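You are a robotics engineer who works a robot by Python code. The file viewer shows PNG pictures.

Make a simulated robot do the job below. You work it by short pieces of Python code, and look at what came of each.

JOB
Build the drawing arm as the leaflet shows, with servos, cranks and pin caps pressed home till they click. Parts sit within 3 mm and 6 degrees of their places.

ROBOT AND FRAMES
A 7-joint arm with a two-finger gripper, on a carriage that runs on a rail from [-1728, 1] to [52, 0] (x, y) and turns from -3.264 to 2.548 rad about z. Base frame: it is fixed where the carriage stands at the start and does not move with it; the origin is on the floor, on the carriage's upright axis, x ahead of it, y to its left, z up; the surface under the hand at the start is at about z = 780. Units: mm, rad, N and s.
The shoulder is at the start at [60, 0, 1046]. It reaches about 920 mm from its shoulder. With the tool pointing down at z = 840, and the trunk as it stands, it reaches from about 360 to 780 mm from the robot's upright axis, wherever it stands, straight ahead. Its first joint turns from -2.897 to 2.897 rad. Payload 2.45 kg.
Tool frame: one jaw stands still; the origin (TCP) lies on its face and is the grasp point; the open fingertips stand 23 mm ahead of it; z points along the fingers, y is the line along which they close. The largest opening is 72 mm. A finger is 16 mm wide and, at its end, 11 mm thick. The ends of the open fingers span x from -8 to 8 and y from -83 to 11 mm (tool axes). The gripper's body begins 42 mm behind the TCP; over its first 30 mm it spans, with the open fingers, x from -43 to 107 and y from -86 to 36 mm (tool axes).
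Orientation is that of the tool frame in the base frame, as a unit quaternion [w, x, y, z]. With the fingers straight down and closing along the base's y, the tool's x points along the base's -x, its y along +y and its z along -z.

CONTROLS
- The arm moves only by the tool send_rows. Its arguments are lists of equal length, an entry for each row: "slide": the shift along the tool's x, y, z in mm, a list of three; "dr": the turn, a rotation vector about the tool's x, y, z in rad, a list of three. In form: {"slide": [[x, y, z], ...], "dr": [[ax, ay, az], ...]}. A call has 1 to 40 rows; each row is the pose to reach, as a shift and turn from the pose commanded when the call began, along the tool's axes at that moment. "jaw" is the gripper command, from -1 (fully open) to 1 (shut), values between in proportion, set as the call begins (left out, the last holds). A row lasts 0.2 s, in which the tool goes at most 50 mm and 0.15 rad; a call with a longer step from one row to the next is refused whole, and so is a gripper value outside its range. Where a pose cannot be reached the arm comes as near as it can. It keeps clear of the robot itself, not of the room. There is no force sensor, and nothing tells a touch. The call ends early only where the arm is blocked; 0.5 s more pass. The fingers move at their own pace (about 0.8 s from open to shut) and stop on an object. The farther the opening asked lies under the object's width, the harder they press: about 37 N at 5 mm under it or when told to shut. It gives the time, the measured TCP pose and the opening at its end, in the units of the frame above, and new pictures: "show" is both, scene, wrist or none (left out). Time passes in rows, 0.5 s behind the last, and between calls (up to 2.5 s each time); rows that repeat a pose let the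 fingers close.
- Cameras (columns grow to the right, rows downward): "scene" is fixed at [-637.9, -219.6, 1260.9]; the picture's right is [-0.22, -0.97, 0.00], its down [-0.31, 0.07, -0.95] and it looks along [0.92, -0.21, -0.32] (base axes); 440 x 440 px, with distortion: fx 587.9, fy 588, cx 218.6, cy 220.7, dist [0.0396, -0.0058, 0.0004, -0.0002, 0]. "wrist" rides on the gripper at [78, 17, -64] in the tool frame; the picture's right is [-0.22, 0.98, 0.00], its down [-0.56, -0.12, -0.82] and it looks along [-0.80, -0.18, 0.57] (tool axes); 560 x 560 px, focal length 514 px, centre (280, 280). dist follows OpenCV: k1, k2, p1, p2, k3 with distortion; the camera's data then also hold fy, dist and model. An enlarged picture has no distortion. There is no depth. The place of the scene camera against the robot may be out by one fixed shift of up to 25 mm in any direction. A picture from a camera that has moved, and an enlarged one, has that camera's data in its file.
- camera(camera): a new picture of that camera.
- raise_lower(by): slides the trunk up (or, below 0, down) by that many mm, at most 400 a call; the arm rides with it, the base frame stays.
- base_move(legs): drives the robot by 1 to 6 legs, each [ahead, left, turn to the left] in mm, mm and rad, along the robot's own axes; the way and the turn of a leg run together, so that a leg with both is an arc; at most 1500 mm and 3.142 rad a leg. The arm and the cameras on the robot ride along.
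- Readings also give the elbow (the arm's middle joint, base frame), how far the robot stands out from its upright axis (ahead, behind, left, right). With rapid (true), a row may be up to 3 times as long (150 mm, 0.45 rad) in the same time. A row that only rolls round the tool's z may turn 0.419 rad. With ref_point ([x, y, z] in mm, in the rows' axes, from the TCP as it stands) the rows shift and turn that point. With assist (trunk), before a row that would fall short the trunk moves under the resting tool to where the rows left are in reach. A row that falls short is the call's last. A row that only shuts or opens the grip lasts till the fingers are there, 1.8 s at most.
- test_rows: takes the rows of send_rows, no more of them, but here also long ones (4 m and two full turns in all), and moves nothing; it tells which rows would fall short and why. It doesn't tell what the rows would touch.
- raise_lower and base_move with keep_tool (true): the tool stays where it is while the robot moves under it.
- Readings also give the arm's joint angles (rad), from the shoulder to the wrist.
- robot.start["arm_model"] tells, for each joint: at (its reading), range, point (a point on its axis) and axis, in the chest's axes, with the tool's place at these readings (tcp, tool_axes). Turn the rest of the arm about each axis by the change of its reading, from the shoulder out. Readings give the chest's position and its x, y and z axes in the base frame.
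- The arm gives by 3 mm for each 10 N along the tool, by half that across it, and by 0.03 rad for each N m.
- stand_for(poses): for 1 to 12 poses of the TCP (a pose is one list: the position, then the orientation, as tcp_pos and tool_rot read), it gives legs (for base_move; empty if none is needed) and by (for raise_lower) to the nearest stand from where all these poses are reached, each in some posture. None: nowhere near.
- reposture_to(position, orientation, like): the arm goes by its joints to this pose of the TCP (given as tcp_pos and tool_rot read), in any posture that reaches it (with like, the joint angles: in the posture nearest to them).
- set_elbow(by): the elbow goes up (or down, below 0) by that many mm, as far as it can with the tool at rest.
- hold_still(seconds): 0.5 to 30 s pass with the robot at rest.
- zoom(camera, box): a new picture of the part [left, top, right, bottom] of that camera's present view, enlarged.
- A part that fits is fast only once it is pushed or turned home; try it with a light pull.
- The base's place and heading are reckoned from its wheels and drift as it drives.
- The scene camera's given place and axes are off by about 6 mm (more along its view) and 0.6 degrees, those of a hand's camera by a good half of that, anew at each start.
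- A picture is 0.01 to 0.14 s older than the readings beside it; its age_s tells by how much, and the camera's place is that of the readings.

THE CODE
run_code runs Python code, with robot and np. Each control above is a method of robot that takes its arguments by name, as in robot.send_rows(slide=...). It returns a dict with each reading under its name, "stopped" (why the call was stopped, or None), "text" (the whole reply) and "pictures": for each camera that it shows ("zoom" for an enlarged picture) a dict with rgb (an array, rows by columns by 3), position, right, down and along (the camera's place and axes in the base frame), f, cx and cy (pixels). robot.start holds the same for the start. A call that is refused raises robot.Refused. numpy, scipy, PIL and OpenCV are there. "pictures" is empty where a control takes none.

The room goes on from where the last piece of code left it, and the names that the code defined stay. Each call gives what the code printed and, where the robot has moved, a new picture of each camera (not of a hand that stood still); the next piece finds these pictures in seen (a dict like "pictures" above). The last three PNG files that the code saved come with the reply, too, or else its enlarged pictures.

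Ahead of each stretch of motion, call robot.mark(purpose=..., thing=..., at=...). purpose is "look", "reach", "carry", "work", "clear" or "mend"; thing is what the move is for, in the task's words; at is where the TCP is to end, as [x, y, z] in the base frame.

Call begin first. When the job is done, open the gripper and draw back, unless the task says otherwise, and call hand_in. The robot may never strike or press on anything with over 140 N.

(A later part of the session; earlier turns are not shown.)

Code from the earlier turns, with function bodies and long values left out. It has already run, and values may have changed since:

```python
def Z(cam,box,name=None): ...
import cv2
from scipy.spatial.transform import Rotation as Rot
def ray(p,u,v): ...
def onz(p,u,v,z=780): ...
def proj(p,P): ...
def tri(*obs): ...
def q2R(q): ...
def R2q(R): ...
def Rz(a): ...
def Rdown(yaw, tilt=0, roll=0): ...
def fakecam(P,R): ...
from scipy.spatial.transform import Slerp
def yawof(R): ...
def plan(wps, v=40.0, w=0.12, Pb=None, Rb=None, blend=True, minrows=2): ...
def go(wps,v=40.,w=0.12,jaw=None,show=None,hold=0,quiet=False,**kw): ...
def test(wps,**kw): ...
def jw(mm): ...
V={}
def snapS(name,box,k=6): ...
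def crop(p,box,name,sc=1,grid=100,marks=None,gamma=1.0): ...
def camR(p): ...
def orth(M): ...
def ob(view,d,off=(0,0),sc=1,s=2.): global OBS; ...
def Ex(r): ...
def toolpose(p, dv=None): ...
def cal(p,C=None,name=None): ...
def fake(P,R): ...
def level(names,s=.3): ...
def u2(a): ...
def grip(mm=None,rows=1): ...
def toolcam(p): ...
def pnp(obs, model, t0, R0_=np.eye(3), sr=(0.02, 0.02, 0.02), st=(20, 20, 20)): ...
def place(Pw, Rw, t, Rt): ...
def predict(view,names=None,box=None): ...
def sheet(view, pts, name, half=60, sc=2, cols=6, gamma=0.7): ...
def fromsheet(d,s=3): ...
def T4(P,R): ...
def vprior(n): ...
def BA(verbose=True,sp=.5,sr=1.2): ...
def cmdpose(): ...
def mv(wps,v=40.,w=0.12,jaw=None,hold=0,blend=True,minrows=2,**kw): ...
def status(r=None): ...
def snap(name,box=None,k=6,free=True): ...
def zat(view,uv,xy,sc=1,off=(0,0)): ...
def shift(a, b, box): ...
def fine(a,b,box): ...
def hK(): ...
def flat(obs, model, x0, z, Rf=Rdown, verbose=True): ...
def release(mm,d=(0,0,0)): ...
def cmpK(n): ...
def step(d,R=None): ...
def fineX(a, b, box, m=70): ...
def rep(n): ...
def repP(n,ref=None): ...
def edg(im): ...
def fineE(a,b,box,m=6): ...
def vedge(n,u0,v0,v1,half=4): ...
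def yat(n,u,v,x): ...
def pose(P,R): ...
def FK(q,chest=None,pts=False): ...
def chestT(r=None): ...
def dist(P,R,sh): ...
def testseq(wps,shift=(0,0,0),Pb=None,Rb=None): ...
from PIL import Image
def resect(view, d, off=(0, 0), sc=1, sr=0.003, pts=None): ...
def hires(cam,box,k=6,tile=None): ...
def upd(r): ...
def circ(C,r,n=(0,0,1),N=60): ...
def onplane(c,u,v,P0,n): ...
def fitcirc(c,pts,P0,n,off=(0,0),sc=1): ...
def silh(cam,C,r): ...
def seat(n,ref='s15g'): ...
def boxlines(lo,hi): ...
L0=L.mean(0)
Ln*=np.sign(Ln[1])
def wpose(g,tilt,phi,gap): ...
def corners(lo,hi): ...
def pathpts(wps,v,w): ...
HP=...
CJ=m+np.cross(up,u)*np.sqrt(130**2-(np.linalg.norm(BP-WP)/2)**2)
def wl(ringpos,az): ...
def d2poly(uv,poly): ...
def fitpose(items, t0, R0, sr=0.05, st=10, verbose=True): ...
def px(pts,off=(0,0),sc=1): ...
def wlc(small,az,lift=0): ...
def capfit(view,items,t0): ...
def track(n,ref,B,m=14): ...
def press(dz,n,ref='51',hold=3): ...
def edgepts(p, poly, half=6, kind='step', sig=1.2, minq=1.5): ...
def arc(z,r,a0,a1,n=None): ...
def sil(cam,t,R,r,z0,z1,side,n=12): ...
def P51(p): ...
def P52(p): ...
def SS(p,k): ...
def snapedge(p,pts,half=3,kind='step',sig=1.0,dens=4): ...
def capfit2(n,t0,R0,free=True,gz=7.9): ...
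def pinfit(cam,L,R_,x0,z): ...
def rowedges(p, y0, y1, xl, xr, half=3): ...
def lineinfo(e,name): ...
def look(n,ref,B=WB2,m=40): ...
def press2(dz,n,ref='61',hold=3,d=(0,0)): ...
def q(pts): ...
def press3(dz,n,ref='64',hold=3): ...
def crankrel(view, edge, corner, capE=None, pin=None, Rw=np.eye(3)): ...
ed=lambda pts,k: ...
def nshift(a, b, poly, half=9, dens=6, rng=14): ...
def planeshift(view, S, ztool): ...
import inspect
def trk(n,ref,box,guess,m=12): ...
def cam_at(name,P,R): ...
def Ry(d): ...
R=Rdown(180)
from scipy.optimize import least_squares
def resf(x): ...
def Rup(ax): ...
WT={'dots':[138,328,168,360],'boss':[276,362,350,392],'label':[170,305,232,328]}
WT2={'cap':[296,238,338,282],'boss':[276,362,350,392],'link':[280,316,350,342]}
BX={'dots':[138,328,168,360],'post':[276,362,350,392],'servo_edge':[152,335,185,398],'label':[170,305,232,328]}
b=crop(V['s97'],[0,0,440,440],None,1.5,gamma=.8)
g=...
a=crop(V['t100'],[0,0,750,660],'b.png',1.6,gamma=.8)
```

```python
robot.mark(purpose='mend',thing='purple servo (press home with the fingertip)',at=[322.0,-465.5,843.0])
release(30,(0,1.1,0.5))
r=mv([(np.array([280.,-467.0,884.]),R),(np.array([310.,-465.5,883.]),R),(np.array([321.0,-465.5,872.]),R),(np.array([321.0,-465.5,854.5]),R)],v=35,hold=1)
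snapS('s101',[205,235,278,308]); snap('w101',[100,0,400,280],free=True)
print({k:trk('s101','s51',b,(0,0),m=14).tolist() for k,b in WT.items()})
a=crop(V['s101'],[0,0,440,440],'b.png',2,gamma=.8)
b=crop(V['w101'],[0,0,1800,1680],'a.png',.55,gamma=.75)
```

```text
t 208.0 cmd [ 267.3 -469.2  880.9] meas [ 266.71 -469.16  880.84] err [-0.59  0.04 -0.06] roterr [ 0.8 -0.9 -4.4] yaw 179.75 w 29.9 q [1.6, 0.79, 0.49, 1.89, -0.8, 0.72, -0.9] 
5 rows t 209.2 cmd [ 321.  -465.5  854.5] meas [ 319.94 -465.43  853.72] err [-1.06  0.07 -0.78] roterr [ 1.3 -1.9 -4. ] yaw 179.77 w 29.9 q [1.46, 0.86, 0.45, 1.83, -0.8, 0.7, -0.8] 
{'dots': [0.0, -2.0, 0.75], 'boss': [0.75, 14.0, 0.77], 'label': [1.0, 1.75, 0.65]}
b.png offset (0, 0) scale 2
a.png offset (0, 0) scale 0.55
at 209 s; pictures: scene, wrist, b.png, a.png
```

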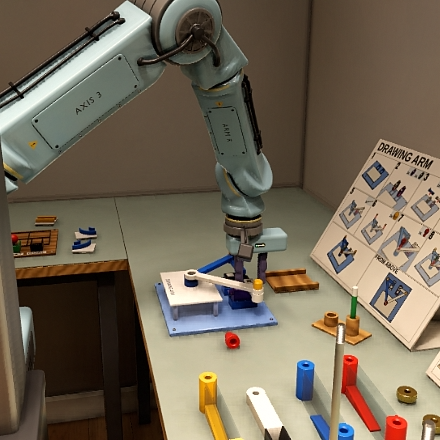

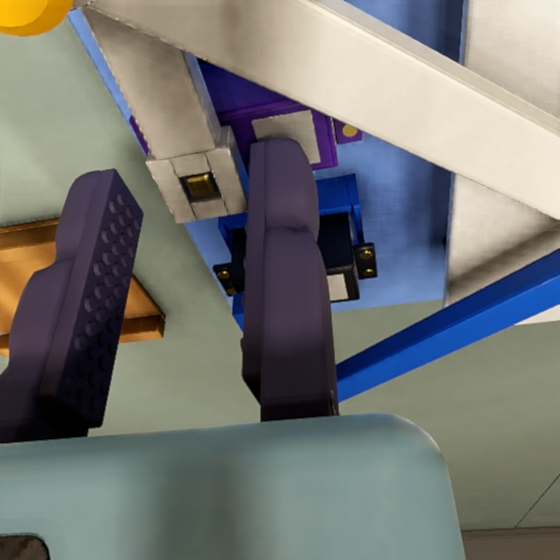

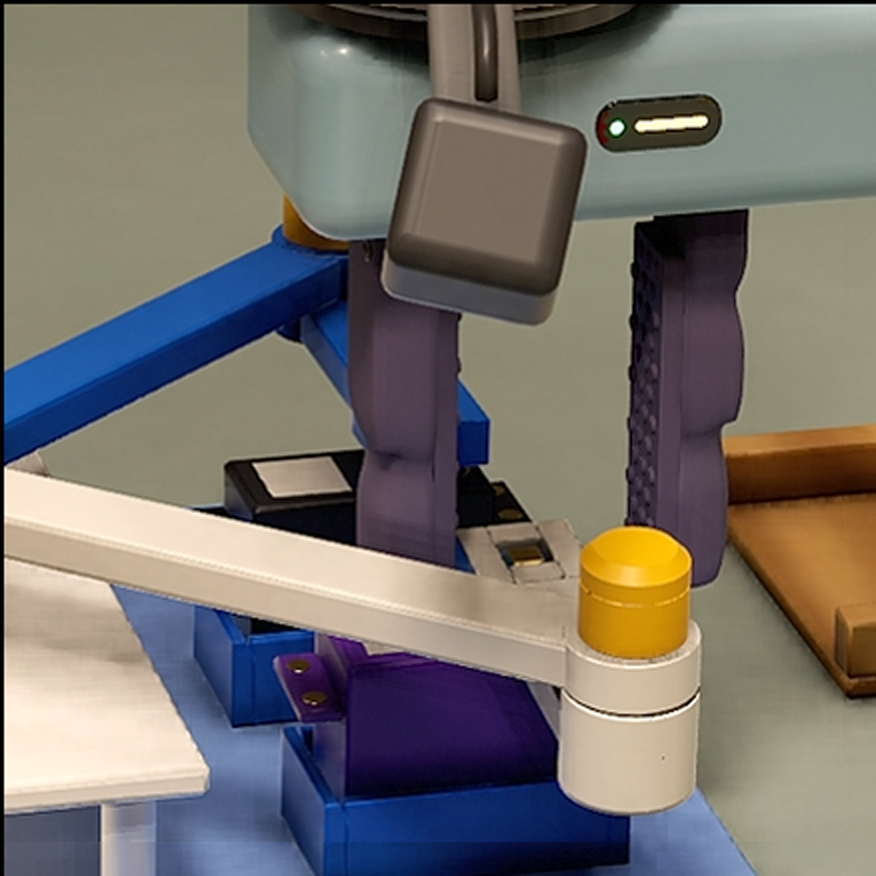

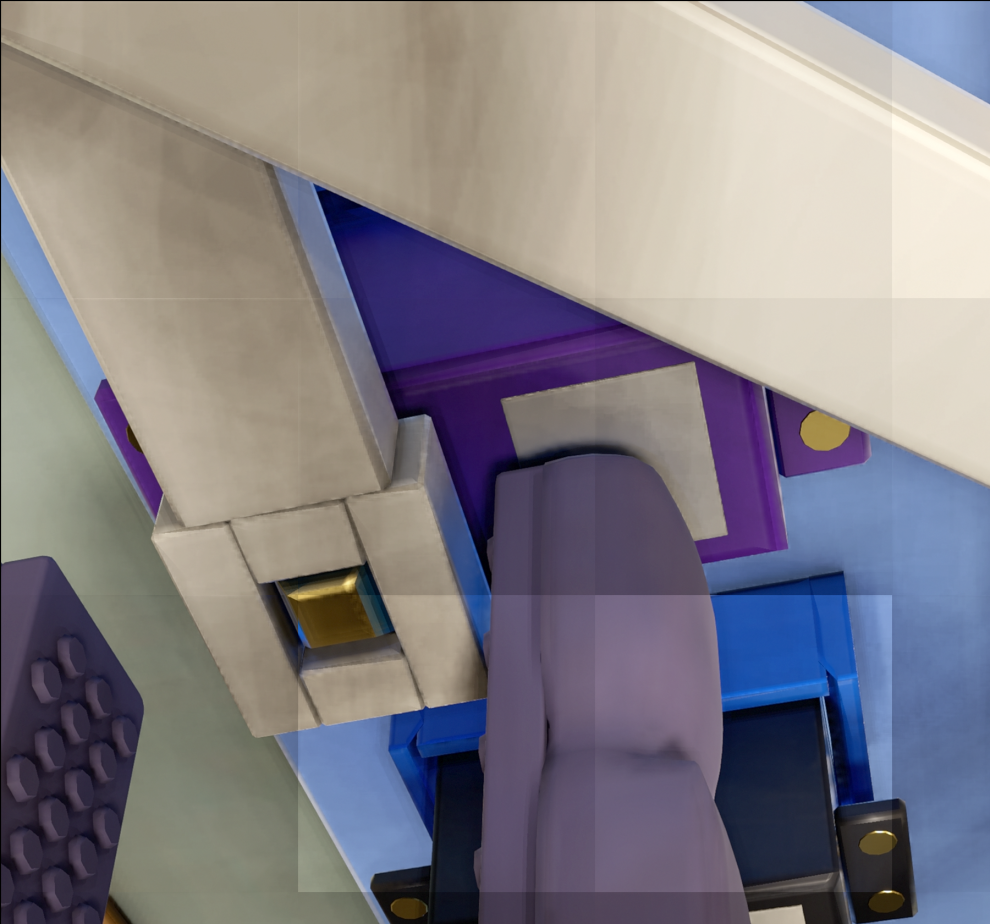

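```python
r=mv([(np.array([319.7,-465.5,851.2]),R),(np.array([322.2,-465.5,847.0]),R),(np.array([322.4,-465.5,843.0]),R)],v=6,hold=2,blend=False)
snapS('s102',[205,235,278,308]); print({k:fineE('s51','s102',b,12).round(2).tolist() for k,b in BX.items()})
r=mv([(np.array([322.3,-465.5,853.]),R)],v=15,hold=1)
snapS('s103',[205,235,278,308]); print({k:fineE('s51','s103',b,12).round(2).tolist() for k,b in BX.items()}); seat('s103'); snap('w103',[100,0,400,280],free=True)
snapS('t103',[165,215,290,325])
a=crop(V['t103'],[0,0,750,660],'b.png',1.6,gamma=.8)
b=crop(V['w103'],[0,0,1800,1680],'a.png',.55,gamma=.75)
```

```text
6 rows t 210.5 cmd [ 322.4 -465.5  843. ] meas [ 322.6  -465.64  847.96] err [ 0.2  -0.14  4.96] roterr [-1.7 -3.6 -3.2] yaw 179.82 w 29.9 q [1.45, 0.87, 0.44, 1.82, -0.8, 0.69, -0.79] 
{'dots': [-0.07, 0.14, 0.88], 'post': [0.25, -0.32, 0.98], 'servo_edge': [-0.02, 0.11, 0.95], 'label': [-0.13, 0.78, 0.39]}
4 rows t 211.4 cmd [ 322.3 -465.5  853. ] meas [ 321.7  -465.09  853.04] err [-0.6   0.41  0.04] roterr [-1.1 -2.  -3.6] yaw 179.79 w 29.9 q [1.46, 0.86, 0.45, 1.82, -0.8, 0.7, -0.8] 
{'dots': [-0.01, 0.04, 0.91], 'post': [0.35, -0.5, 0.96], 'servo_edge': [0.0, 0.05, 0.96], 'label': [-0.13, 0.42, 0.62]}
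K {'dots': [-20.0, 17.64, 0.34], 'tab': [-6.79, 16.71, 0.31], 'label': [0.12, 0.07, 0.97], 'sock': [0.05, 0.08, 0.97]}
P {'dots': [0.05, 0.22, 0.62], 'tab': [-0.04, 0.12, 0.75], 'label': [11.77, 20.0, 0.47], 'corner': [-0.12, 0.84, 0.58], 'sock': [0.01, 0.09, 0.96]}
b.png offset (0, 0) scale 1.6
a.png offset (0, 0) scale 0.55
at 211 s; pictures: scene, wrist, b.png, a.png
```

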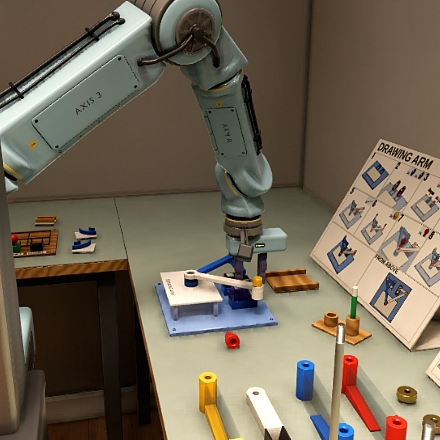

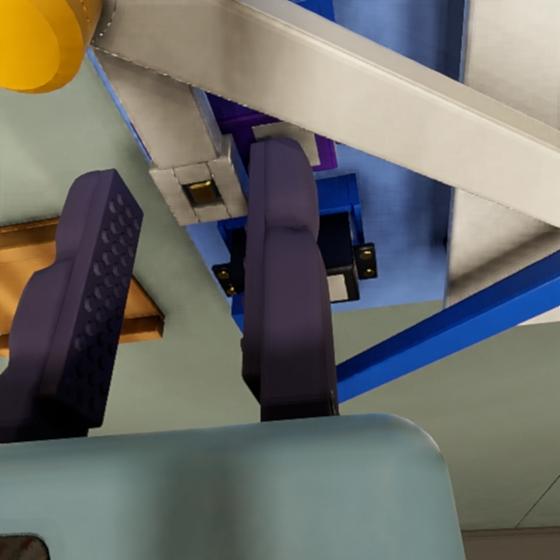

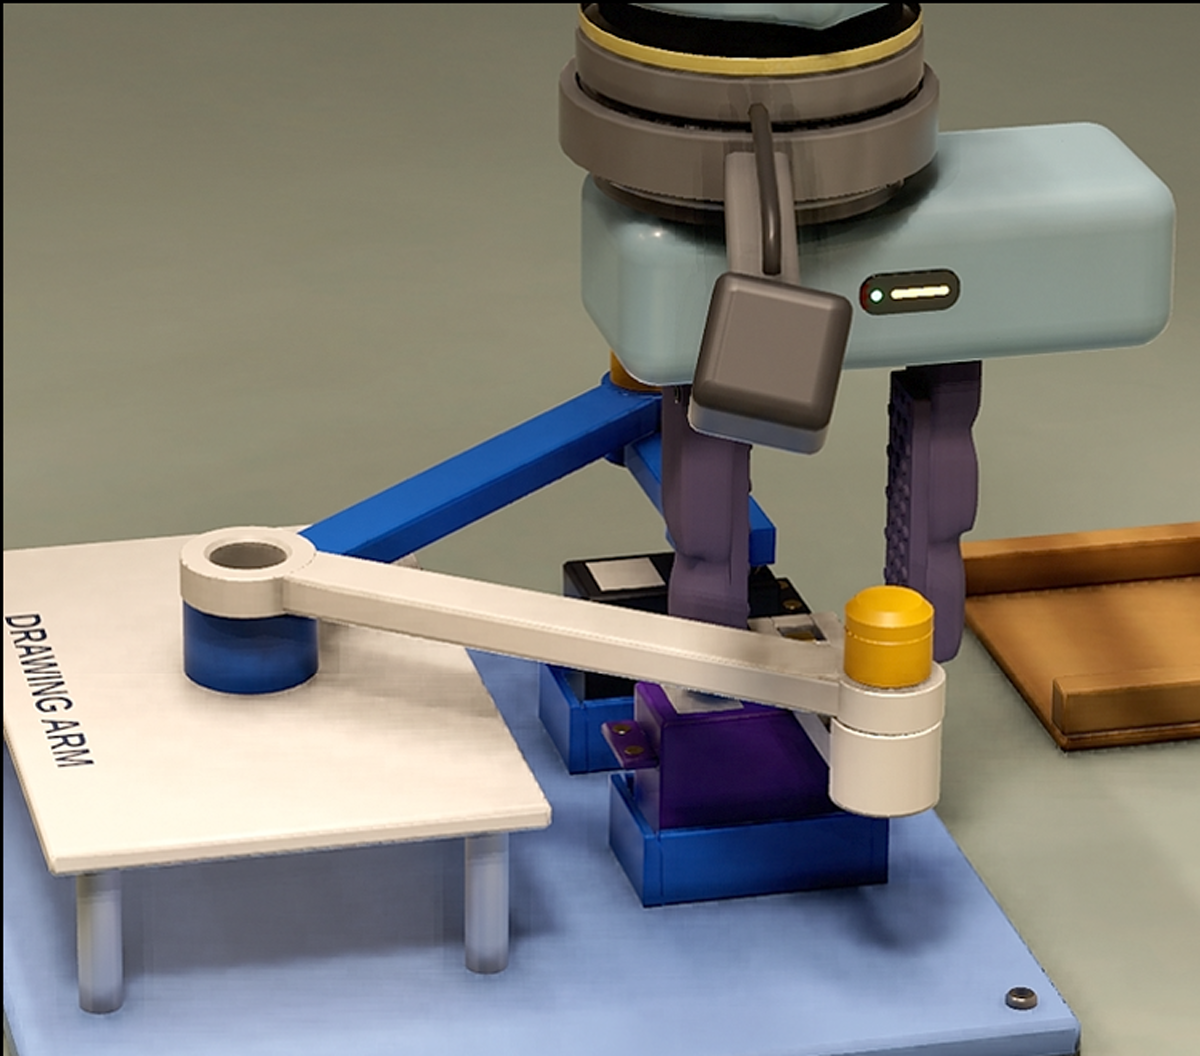

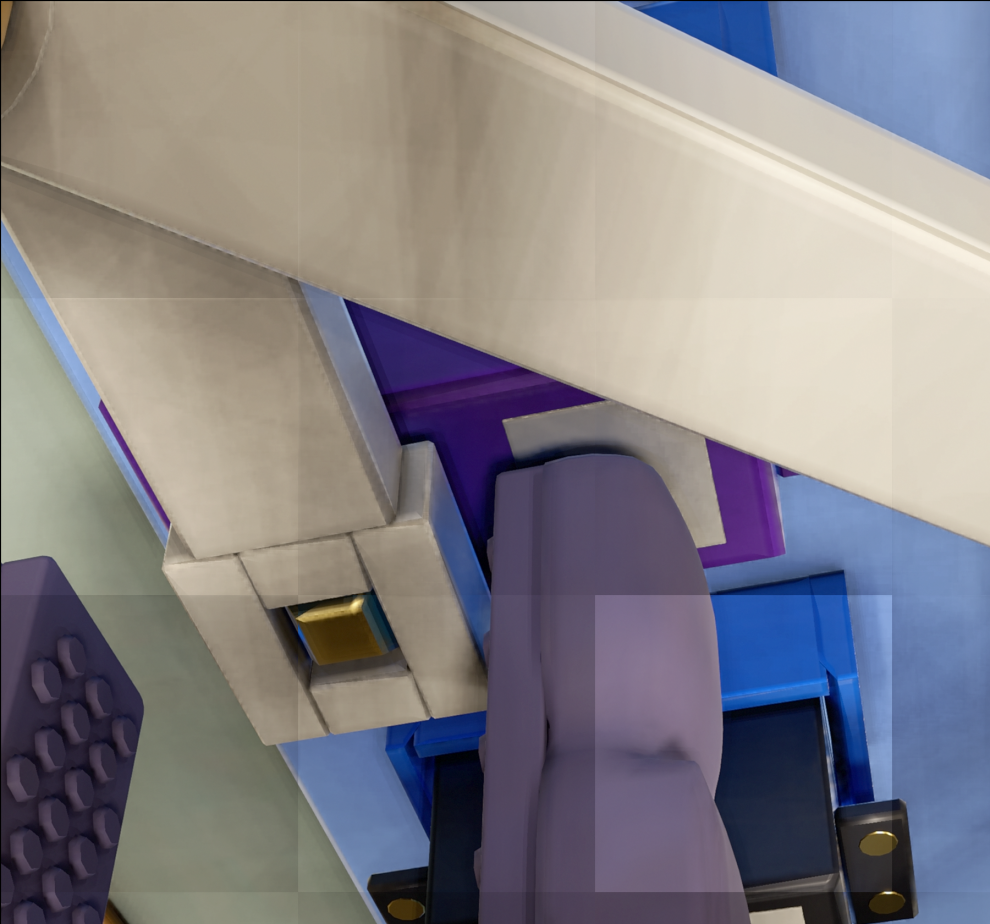

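```python
snapS('j103',[170,255,215,300],k=6); snapS('b103',[215,322,255,362],k=6)
a=crop(V['t98'],[100,270,220,440],None,5,gamma=.8);b=crop(V['t103'],[100,270,220,440],None,5,gamma=1.2);Image.fromarray(np.hstack([a,b])).save('a.png')
a=crop(V['b103'],[0,0,240,240],'b.png',4,gamma=.8)
ims=[]
for n in ['w40','w41','w42','w45']:
    c=cal(n);uv=proj(c,np.array([205.,-416,790]));print(n,uv,c['position'].round(0),V[n]['rgb'].shape)
    h=400;l=int(uv[0]-h);t=int(uv[1]-h)
    im=np.zeros((2*h,2*h,3),np.uint8);src=V[n]['rgb'][max(t,0):t+2*h,max(l,0):l+2*h];im[max(-t,0):max(-t,0)+src.shape[0],max(-l,0):max(-l,0)+src.shape[1]]=src
    ims.append(cv2.resize((255*(im/255.)**.75).astype(np.uint8),None,fx=.75,fy=.75,interpolation=cv2.INTER_AREA));print(l,t)
Image.fromarray(np.vstack([np.hstack(ims[:2]),np.hstack(ims[2:])])).save('c.png')
```

```text
None offset (100, 270) scale 5
None offset (100, 270) scale 5
b.png offset (0, 0) scale 4
w40 [202.53 750.36] [ 424. -340.  937.] (2640, 3360, 3)
-197 350
w41 [694.64 927.33] [ 424. -341.  926.] (2640, 3360, 3)
294 527
w42 [ 686.71 1029.14] [ 423. -341.  916.] (2640, 3360, 3)
286 629
w45 [ 686.19 -515.9 ] [ 251. -410.  894.] (2640, 3360, 3)
Traceback (most recent call last):
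  File "code206", line 8, in <module>
    im=np.zeros((2*h,2*h,3),np.uint8);src=V[n]['rgb'][max(t,0):t+2*h,max(l,0):l+2*h];im[max(-t,0):max(-t,0)+src.shape[0],max(-l,0):max(-l,0)+src.shape[1]]=src
                                                                                     ~~^^^^^^^^^^^^^^^^^^^^^^^^^^^^^^^^^^^^^^^^^^^^^^^^^^^^^^^^^^^^^^^^^^^
ValueError: could not broadcast input array from shape (2525,800,3) into shape (0,800,3)
at 211 s; pictures: a.png, b.png
```

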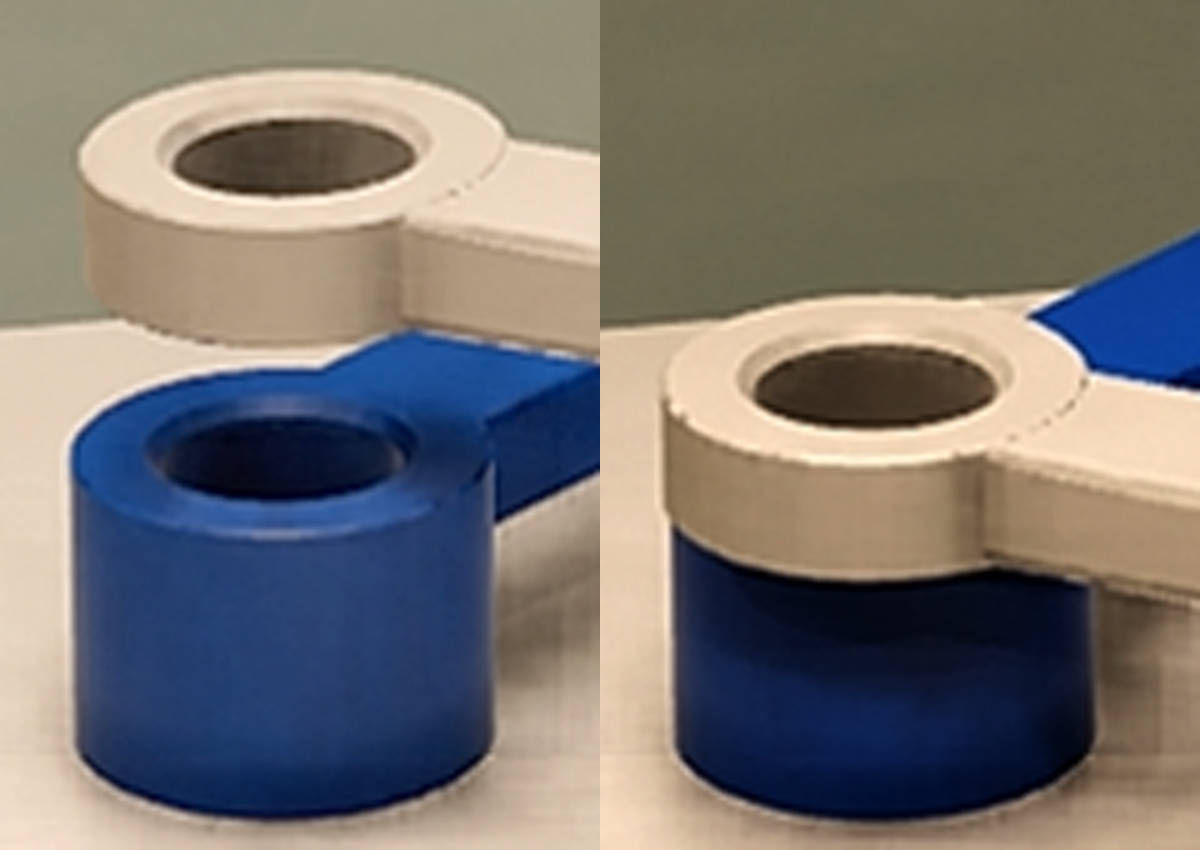

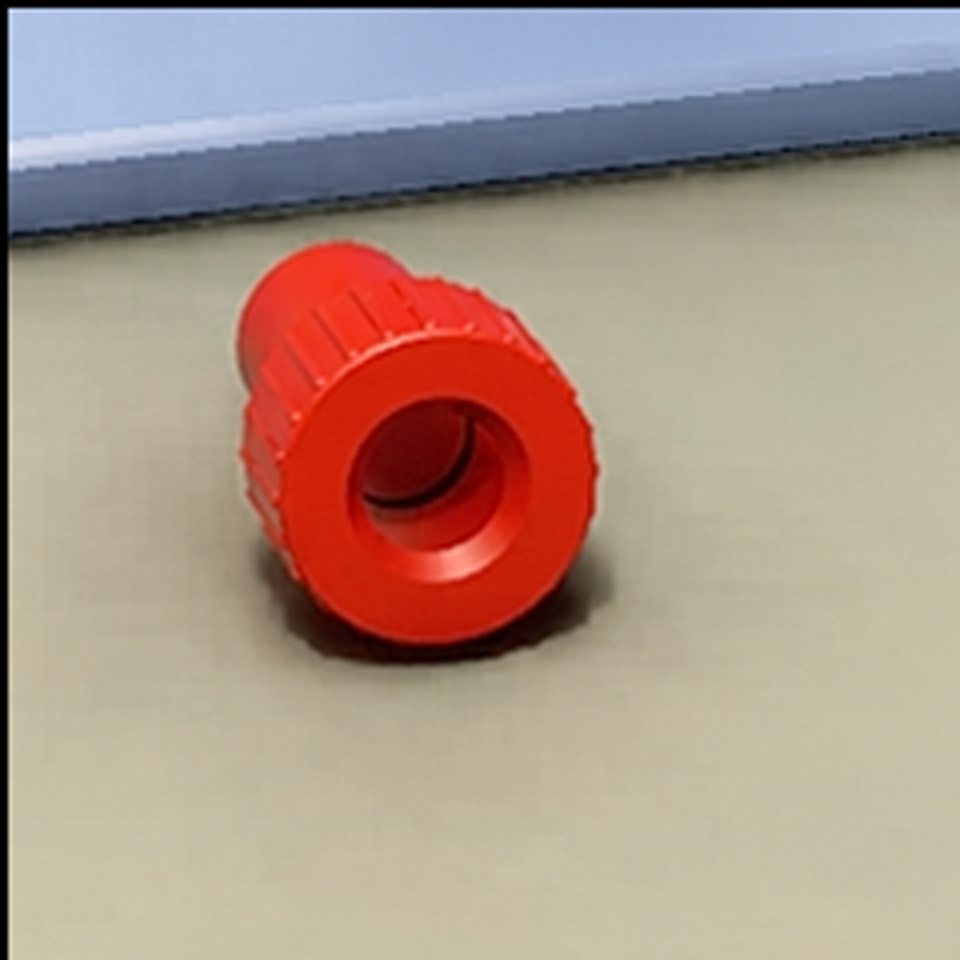

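```python
ims=[]
for n in ['w40','w41','w42']:
    c=cal(n);uv=proj(c,np.array([205.,-416,790]))
    h=300;l=max(int(uv[0]-h),0);t=int(uv[1]-h)
    im=V[n]['rgb'][t:t+2*h,l:l+2*h]
    ims.append((255*(im/255.)**.75).astype(np.uint8));print(n,l,t)
Image.fromarray(np.hstack(ims)).save('c.png')
def fitring(view,pts,r,z,x0):
    c=cal(view)
    s=least_squares(lambda x:[d2poly(p,proj(c,circ((x[0],x[1],z),r))) for p in pts],x0);return s.x,np.abs(s.fun).mean()
ring=px([(664,385),(700,335),(780,302),(880,295),(980,308),(1060,345),(1087,385),(985,450),(900,462),(800,457),(715,432),(675,408)],(100-120,270),5)
print('ring',fitring('t103',ring,13,851.3,(350,-379)))
hole=px([(755,390),(790,357),(870,344),(950,355),(997,385),(960,417),(880,429),(800,420)],(100-120,270),5)
print('ring hole',fitring('t103',hole,7.33,850.3,(350,-379)))
bt=px([(73,460),(110,412),(190,378),(280,368),(490,465),(440,512),(360,533),(280,538),(190,530),(110,500)],(100,270),5)
print('boss top',fitring('t98',bt,13,843.3,(350,-379)))
bb=px([(76,745),(120,790),(200,813),(290,819),(380,808),(450,785),(493,742)],(100,270),5)
for z in (824.3,824.6,825):print('boss bottom',z,fitring('t98',bb,13,z,(350,-379)))
print(np.linalg.norm(CJ[:2]-[436.45,-476.75]),np.linalg.norm(CJ[:2]-[266.7,-477.8]))
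```

```text
w40 0 450
w41 394 627
w42 386 729
ring (array([ 345.37, -375.47]), np.float64(0.5835323754465925))
ring hole (array([ 346.4 , -375.66]), np.float64(0.6569361033977976))
boss top (array([ 352.45, -377.32]), np.float64(0.3760063842550986))
boss bottom 824.3 (array([ 353.54, -377.26]), np.float64(0.13136498261341606))
boss bottom 824.6 (array([ 352.89, -377.15]), np.float64(0.13653741815862971))
boss bottom 825 (array([ 352.03, -377.  ]), np.float64(0.14545819263420404))
130.03764461523872 129.9238121586717
at 211 s; pictures: c.png
```

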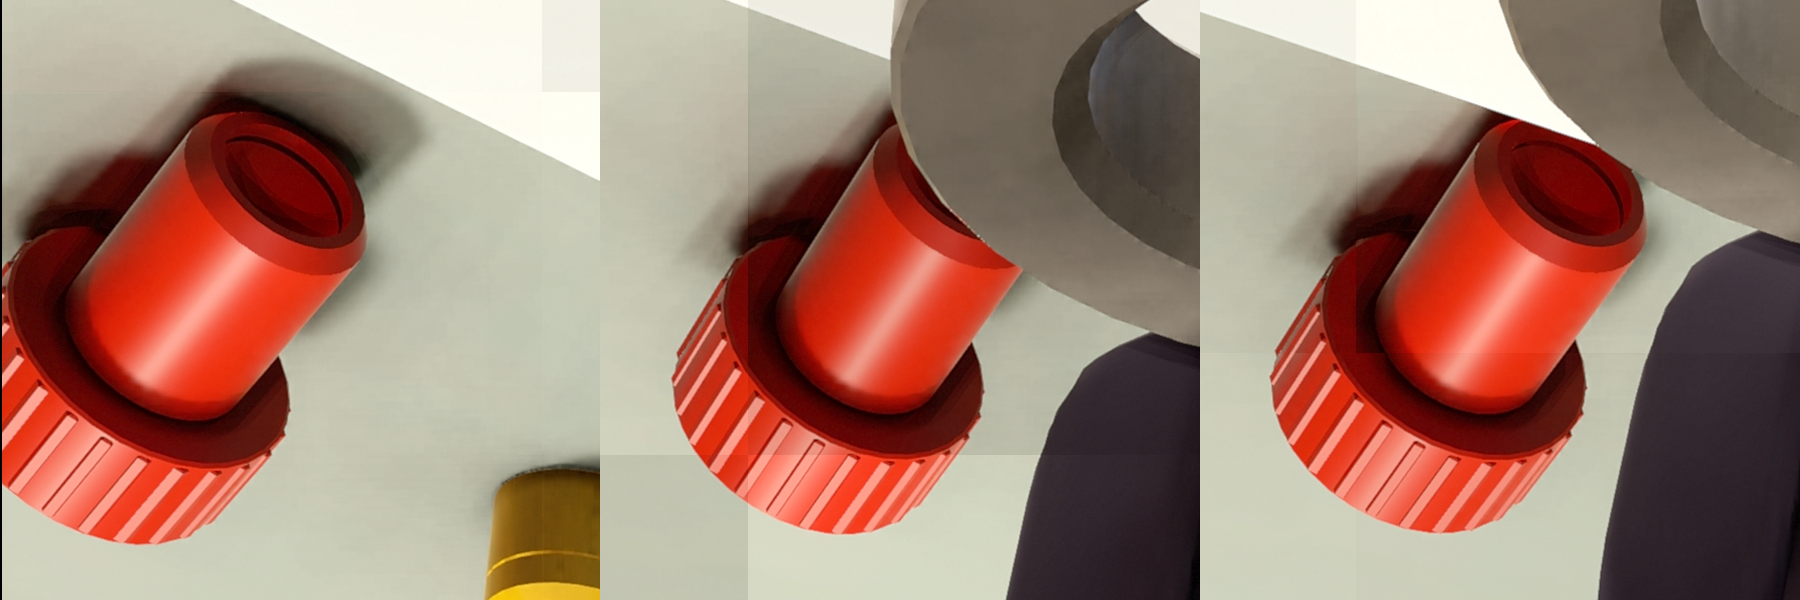

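```python
BD={'w40':((0,450),1,dict(ch=[(184,150),(195,190),(225,232),(270,262),(320,274),(355,262),(367,232)],tip=[(213,135),(220,170),(250,210),(295,240),(335,246),(360,228),(360,195),(335,155),(295,125),(245,111)],bore=[(227,143),(240,180),(275,215),(315,232),(340,224),(338,195),(310,162),(270,141)],root=[(68,300),(80,345),(120,390),(170,416),(215,418),(235,405)],und=[(10,280),(15,330),(50,390),(110,438),(170,462),(225,465),(270,443),(289,400),(275,350),(35,240),(80,226)],top=[(5,488),(50,520),(100,540),(150,544),(195,528)])),
 'w42':((386-1200,729),1,dict(ch=[(1477,160),(1490,200),(1525,240),(1570,266),(1610,271),(1638,252),(1645,220)],tip=[(1498,150),(1507,185),(1540,222),(1585,243),(1620,240),(1639,215),(1633,180)],bore=[(1512,155),(1525,192),(1560,224),(1600,233),(1622,215),(1612,182),(1580,153),(1540,141)],root=[(1377,305),(1388,350),(1425,390),(1475,412),(1520,408)],und=[(1323,290),(1330,345),(1365,405),(1420,445),(1480,462),(1540,455),(1575,425),(1585,390),(1345,250)],top=[(1273,380),(1290,440),(1330,490),(1385,523),(1440,533),(1490,520)])),
 'b103':((0,0),4,dict(top=[(287,480),(310,400),(370,348),(440,333),(520,355),(578,410),(595,475),(575,560),(520,620),(440,643),(360,622),(305,560)],mouth=[(348,490),(375,425),(440,397),(505,425),(529,490),(503,555),(440,582),(375,556)],ch=[(238,340),(260,285),(300,250),(345,241),(390,258)]))}
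def bushcircles(C,a,d):
    rh,lh,rs,L,lc,rt,rb,rm=d
    return dict(top=circ(C,rh,a),mouth=circ(C,rm,a),und=circ(C+a*lh,rh,a),root=circ(C+a*lh,rs,a),ch=circ(C+a*(L-lc),rs,a),tip=circ(C+a*L,rt,a),bore=circ(C+a*L,rb,a))
def axv(az,pit): return np.array([np.cos(az)*np.cos(pit),np.sin(az)*np.cos(pit),-np.sin(pit)])
cams={v:cal(v) for v in BD}
def resb(x):
    M=bushcircles(x[:3],axv(x[3],x[4]),x[5:13]);o=[]
    for v,(off,sc,d) in BD.items():
        for k,pts in d.items():
            uv=proj(cams[v],M[k])+(x[13:15] if v=='w42' else 0);o+=[d2poly(p,uv)/(2 if sc==1 else .6) for p in px(pts,off,sc)]
    return np.array(o+list(x[13:15]/5))
s=least_squares(resb,[189.5,-416,791,0,.1,11,11,7,35,1.2,6,4.7,6,0,0],loss='soft_l1',x_scale=[1,1,1,.02,.02]+[1]*10)
sd=np.sqrt(np.diag(np.linalg.inv(s.jac.T@s.jac)))
print(s.x[:3],np.degrees(s.x[3:5]),dict(zip('rh lh rs L lc rt rb rm'.split(),s.x[5:13].round(2))),s.x[13:],np.abs(s.fun).mean());print(sd.round(2))
BC,BA_,BDIM=s.x[:3].copy(),axv(*s.x[3:5]),s.x[5:13].copy()
M=bushcircles(BC,BA_,BDIM);print({k:m[:,2].min().round(2) for k,m in M.items()})
snapS('n103',[180,340,400,440],k=4)
a=crop(V['n103'],[0,0,880,400],'b.png',1.5,gamma=.8)
```

```text
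[ 186.2  -415.16  792.9 ] [-1.06 10.34] {'rh': np.float64(10.86), 'lh': np.float64(11.58), 'rs': np.float64(6.77), 'L': np.float64(33.81), 'lc': np.float64(1.7), 'rt': np.float64(5.65), 'rb': np.float64(4.27), 'rm': np.float64(6.37)} [-0.53 -0.53] 1.196653264077544
[0.12 0.07 0.07 0.   0.   0.04 0.15 0.06 0.17 0.15 0.07 0.09 0.09 0.83 0.92]
{'top': np.float64(782.21), 'mouth': np.float64(786.63), 'und': np.float64(780.14), 'root': np.float64(784.16), 'ch': np.float64(780.48), 'tip': np.float64(781.27), 'bore': np.float64(782.63)}
b.png offset (0, 0) scale 1.5
at 211 s; pictures: b.png
```

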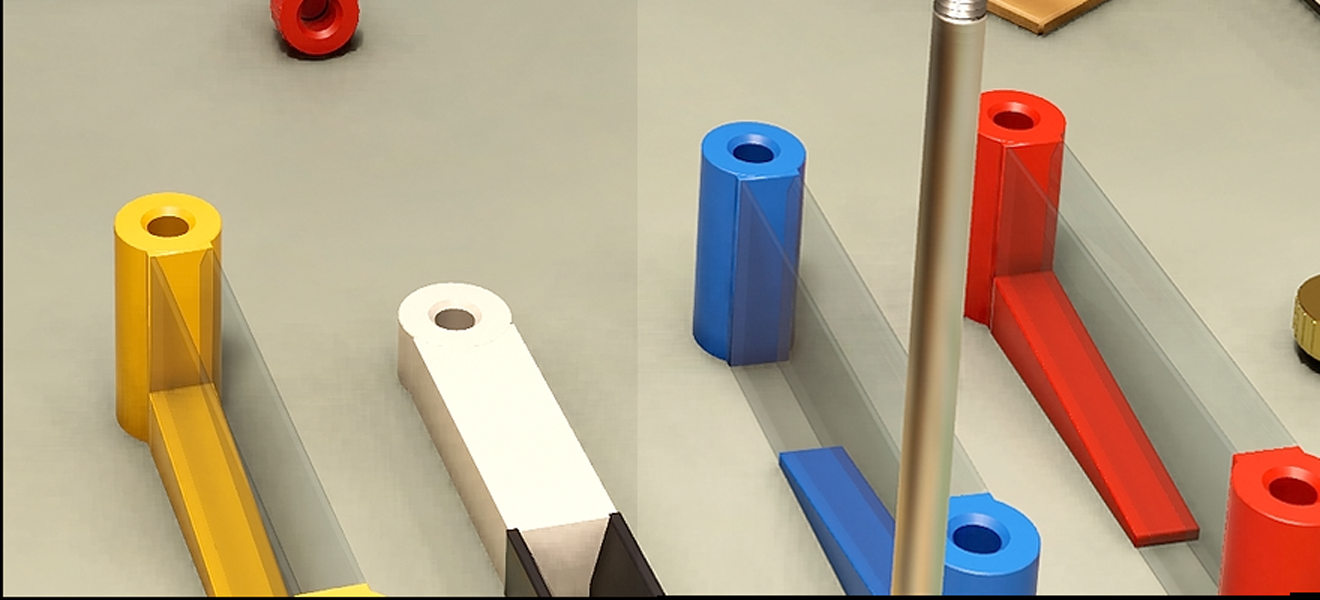

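```python
c=cal('n103')
for nm,b,t in (('yellow',(168,412),(168,224)),('white',(455,372),(455,317)),('blue',(746,335),(753,151)),('red',(1003,296),(1012,118))):
    B=onz(c,*(np.array(b)/1.5),780.2);
    zs=np.arange(780,860,.5);e=[np.linalg.norm(proj(c,np.array([B[0],B[1],z]))-np.array(t)/1.5) for z in zs];print(nm,B.round(0),zs[np.argmin(e)])
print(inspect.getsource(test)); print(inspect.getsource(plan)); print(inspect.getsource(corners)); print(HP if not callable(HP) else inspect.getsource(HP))
am=robot.start['arm_model'];print(am)
Image.fromarray(np.zeros((8,8,3),np.uint8)).save('a.png')
```

```text
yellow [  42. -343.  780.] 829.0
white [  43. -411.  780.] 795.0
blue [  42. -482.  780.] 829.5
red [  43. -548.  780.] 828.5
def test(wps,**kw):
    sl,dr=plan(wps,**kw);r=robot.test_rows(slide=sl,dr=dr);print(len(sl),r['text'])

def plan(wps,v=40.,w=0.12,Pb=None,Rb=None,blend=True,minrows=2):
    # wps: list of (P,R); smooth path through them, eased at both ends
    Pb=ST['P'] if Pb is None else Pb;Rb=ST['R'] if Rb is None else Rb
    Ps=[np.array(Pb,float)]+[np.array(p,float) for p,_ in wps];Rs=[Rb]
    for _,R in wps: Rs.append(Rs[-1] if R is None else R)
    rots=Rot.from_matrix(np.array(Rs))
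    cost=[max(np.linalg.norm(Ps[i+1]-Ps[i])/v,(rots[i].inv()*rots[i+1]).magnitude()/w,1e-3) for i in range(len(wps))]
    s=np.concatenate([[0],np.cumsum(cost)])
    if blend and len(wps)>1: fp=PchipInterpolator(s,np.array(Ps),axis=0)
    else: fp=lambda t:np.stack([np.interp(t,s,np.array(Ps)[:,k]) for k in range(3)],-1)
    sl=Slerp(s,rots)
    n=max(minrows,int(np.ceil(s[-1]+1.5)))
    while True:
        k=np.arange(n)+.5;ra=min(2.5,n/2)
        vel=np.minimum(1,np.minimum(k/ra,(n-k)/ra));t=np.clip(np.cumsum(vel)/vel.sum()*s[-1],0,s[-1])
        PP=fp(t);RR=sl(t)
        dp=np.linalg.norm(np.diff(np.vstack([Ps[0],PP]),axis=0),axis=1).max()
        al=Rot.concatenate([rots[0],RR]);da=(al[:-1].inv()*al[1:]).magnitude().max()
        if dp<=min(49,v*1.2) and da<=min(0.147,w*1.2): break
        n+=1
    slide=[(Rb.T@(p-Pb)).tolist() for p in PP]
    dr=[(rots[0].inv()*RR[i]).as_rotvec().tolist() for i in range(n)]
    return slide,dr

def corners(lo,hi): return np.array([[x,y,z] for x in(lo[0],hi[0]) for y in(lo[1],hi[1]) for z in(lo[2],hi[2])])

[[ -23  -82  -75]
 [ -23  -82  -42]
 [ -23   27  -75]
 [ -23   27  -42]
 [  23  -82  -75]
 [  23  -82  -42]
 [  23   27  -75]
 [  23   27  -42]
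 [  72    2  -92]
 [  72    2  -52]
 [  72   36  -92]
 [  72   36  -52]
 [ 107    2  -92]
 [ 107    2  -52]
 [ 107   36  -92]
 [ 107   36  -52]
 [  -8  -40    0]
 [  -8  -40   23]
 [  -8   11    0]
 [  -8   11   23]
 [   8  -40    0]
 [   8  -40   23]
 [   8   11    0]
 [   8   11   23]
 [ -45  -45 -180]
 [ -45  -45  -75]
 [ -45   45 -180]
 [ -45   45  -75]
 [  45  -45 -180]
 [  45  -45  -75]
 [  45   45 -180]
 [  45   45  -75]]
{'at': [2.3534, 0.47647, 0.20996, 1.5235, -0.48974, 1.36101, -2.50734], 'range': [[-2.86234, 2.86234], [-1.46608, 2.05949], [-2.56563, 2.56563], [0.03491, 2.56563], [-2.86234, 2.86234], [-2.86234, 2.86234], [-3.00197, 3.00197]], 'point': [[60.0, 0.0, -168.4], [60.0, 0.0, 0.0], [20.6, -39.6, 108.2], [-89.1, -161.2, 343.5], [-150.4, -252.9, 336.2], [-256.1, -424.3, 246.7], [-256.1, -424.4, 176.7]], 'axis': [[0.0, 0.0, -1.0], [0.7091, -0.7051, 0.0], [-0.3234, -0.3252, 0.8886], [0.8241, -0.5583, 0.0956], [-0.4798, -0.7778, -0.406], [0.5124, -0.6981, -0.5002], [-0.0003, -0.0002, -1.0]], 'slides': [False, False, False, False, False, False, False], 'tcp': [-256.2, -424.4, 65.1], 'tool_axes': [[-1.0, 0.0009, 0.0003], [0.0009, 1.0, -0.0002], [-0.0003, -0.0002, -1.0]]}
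at 211 s; pictures: a.png
```

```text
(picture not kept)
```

```python
al=25.
Rg=Rz(np.radians(-1) if False else 0)@np.eye(3) if False else Ex(np.array([0,0,np.radians(-1.)]))@Ry(-al)@Rdown(180)
H=BC+6*BA_; at=Rg.T@BA_; print('H',H,'axis in tool',at)
Ht=np.array([-1.5,-11.0,18.]); Pgb=H-Rg@(Ht+[0,-1.3,0]); print('grasp TCP',Pgb)
def Rins(psi,at=at):
    R0=Ry(np.degrees(np.arctan2(-at[0],at[2])))@Rdown(180)
    w=R0@at; v=np.cross(w,[0,0,-1.]); s_=np.linalg.norm(v)
    if s_>1e-9: R0=Ex(v/s_*np.arcsin(s_))@R0
    return Ex(np.array([0,0,np.radians(psi)]))@R0
def testlong(poses):
    Pb,Rb=cmdpose()
    sl=[(Rb.T@(p-Pb)).tolist() for p,_ in poses];dr=[Rot.from_matrix(Rb.T@R_).as_rotvec().tolist() for _,R_ in poses]
    return robot.test_rows(slide=sl,dr=dr)
for psi in (-60,-30,0,30,60,90):
    Ri=Rins(psi);Hi=np.array([CJ[0],CJ[1],860.]);Pi=Hi-Ri@Ht
    poses=[(np.array([322,-465.5,900.]),R),(Pgb+[0,0,80],Rg),(Pgb,Rg),(Pgb+[0,0,100],Rg),(Pi+[0,0,50],Ri),(Pi,Ri)]
    r=testlong(poses);W=(HP@Ri.T+Pi)
    print(psi,Pi.round(0),'wrist',(Pi-181.6*Ri[:,2]).round(0),'lowest body',W[[i for i in range(len(HP)) if HP[i][2]<-1],2].min().round(0),r['text'])
print(list(r.keys()))
W=HP@Rg.T+Pgb;print(W[8:16].round(0))
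Image.fromarray(np.zeros((8,8,3),np.uint8)).save('a.png')
```

```text
H [ 192.11 -415.27  791.82] axis in tool [-0.82 -0.    0.58]
grasp TCP [ 183.36 -402.82  807.5 ]
-60 [ 367. -385.  872.] wrist [ 441. -514.  977.] lowest body 877.0 every row is in reach
-30 [ 368. -376.  872.] wrist [ 497. -450.  977.] lowest body 877.0 every row is in reach
0 [ 365. -368.  872.] wrist [ 513. -368.  977.] lowest body 877.0 every row is in reach
30 [ 357. -362.  872.] wrist [ 486. -288.  977.] lowest body 877.0 every row is in reach
60 [ 348. -361.  872.] wrist [ 422. -233.  977.] lowest body 877.0 every row is in reach
90 [ 340. -365.  872.] wrist [ 340. -217.  977.] lowest body 877.0 every row is in reach
['stopped', 'text', 'every row is in reach', 'pictures']
[[  79. -399.  860.]
 [  96. -399.  824.]
 [  80. -365.  860.]
 [  97. -365.  824.]
 [  48. -398.  846.]
 [  64. -399.  809.]
 [  48. -364.  846.]
 [  65. -365.  809.]]
at 211 s; pictures: scene, wrist, a.png
```

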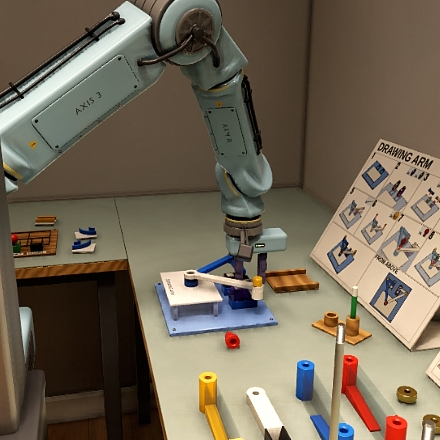

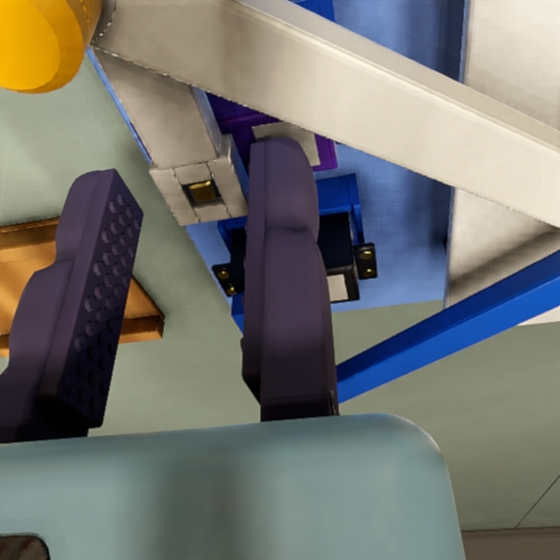

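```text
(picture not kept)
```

```python
def boxpts(lo,hi,h=4.):
    ax_=[np.linspace(l,u,max(2,int(np.ceil((u-l)/h))+1)) for l,u in zip(lo,hi)]
    G=np.array(np.meshgrid(*ax_,indexing='ij')).reshape(3,-1).T
    return G[np.any((G==lo)|(G==hi),axis=1)]
def handpts(op):
    return np.vstack([boxpts((-8,0,-42),(8,15,24)),boxpts((-8,-op-15,-42),(8,-op,24)),boxpts((-23,-82,-75),(23,27,-42),8),boxpts((72,2,-92),(107,36,-52),8),boxpts((-45,-45,-180),(45,45,-75),15)])
def d_cyl(X,c,r,z0,z1):
    dr_=np.hypot(X[:,0]-c[0],X[:,1]-c[1])-r;dz=np.maximum(z0-X[:,2],X[:,2]-z1)
    return np.where((dr_>0)|(dz>0),np.hypot(np.maximum(dr_,0),np.maximum(dz,0)),np.maximum(dr_,dz))
def d_bar(X,a,b,hw,z0,z1):
    a=np.array(a,float);b=np.array(b,float);u=b-a;t=np.clip((X[:,:2]-a)@u/(u@u),0,1)
    dr_=np.linalg.norm(X[:,:2]-a-t[:,None]*u,axis=1)-hw;dz=np.maximum(z0-X[:,2],X[:,2]-z1)
    return np.where((dr_>0)|(dz>0),np.hypot(np.maximum(dr_,0),np.maximum(dz,0)),np.maximum(dr_,dz))
def d_box(X,lo,hi):
    q=np.maximum(np.array(lo)-X,X-np.array(hi));return np.where(q.max(1)>0,np.linalg.norm(np.maximum(q,0),axis=1),q.max(1))
RING=[346.,-375.5];BOSS=[352.5,-377.3]
OBS={'wcap':lambda X:d_cyl(X,(266.7,-477.8),10,827,866.5),'bcap':lambda X:d_cyl(X,(436.45,-476.75),10,827,858.5),
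 'wlink':lambda X:d_bar(X,(266.7,-477.8),RING,6,843,851.5),'blink':lambda X:d_bar(X,(436.45,-476.75),BOSS,6,835,843.5),
 'ring':lambda X:d_cyl(X,RING,13,843.3,851.4),'boss':lambda X:d_cyl(X,BOSS,13,824,843.3),'paper':lambda X:d_box(X,(281,-420,780),(422,-327,824.3)),
 'table':lambda X:X[:,2]-780.2,'ypost':lambda X:d_bar(X,(42,-343),(-90,-343),10,780,830),'bpost':lambda X:d_bar(X,(42,-482),(-90,-482),10,780,830),'rpost':lambda X:d_bar(X,(43,-548),(-90,-548),10,780,830),'wpost':lambda X:d_bar(X,(43,-411),(-90,-411),11,780,800),
 'pen':lambda X:d_cyl(X,(185,-619.6),6,780,871),'leaflet':lambda X:np.abs((X-L0)@Ln)}
def clear(wps,pts,**kw):
    Pb,Rb=cmdpose();sl,dr=plan(wps,Pb=Pb,Rb=Rb,**kw);Ps=[Pb]+[Pb+Rb@np.array(s_) for s_ in sl];Rs=[Rb]+[Rb@Ex(np.array(d)) for d in dr]
    out={}
    for i in range(len(sl)):
        S=Slerp([0,1],Rot.from_matrix([Rs[i],Rs[i+1]]))
        for t in (.25,.5,.75,1):
            X=pts@S(t).as_matrix().T+Ps[i]*(1-t)+Ps[i+1]*t
            for k,f in OBS.items():
                d=f(X).min()
                if k not in out or d<out[k][0]:out[k]=(round(float(d),1),i)
    print(len(sl),'rows',{k:v for k,v in out.items() if v[0]<25})
wps=[(np.array([321.,-465.,895]),R),(np.array([255.,-436,902]),Ry(-10)@R),(np.array([192.,-405,866]),Ry(-22)@R),(Pgb+[0,0,29],Rg)]
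clear(wps,handpts(30),v=45,w=.13);test(wps)
```

```text
9 rows {'wcap': (9.5, 4), 'wlink': (14.6, 1), 'ypost': (23.3, 8)}
9 every row is in reach
at 211 s; pictures: scene, wrist
```

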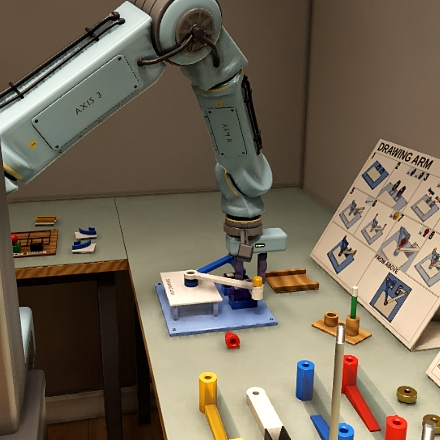

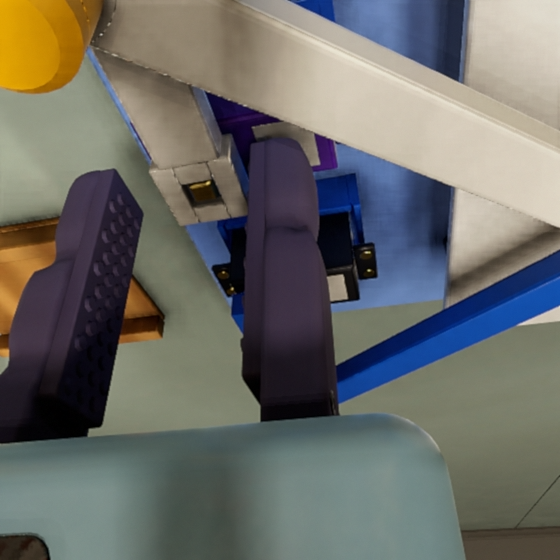

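```python
wps=[(np.array([321.,-465.,902]),R),(np.array([255.,-434,909]),Ry(-10)@R),(np.array([192.,-405,868]),Ry(-22)@R),(Pgb+[0,0,29],Rg)]
clear(wps,handpts(30),v=40,w=.13)
robot.mark(purpose='reach',thing='red bush',at=Pgb.round(1).tolist())
r=mv(wps,v=40,w=.13,hold=2)
snap('w104',[100,0,400,280],free=True); snapS('s104',[205,300,278,373])
c=cal('w104');M=bushcircles(BC,BA_,BDIM)
crop(V['w104'],[200,0,1200,1000],'a.png',1,gamma=.8,marks=[proj(c,m) for m in M.values()])
crop(V['s104'],[0,0,440,440],'b.png',2,gamma=.8);
```

```text
9 rows {'wcap': (16.3, 4), 'wlink': (14.6, 1), 'ypost': (23.3, 8)}
11 rows t 213.7 cmd [ 183.36 -402.82  836.5 ] meas [ 185.14 -402.14  837.6 ] err [1.79 0.67 1.1 ] roterr [-3.1 -0.6 -0.8] yaw 179.03 w 29.9 q [2.13, 0.92, 0.72, 2.21, -0.64, 0.24, -1.11] 
a.png offset (200, 0) scale 1
b.png offset (0, 0) scale 2
at 214 s; pictures: scene, wrist, a.png, b.png
```

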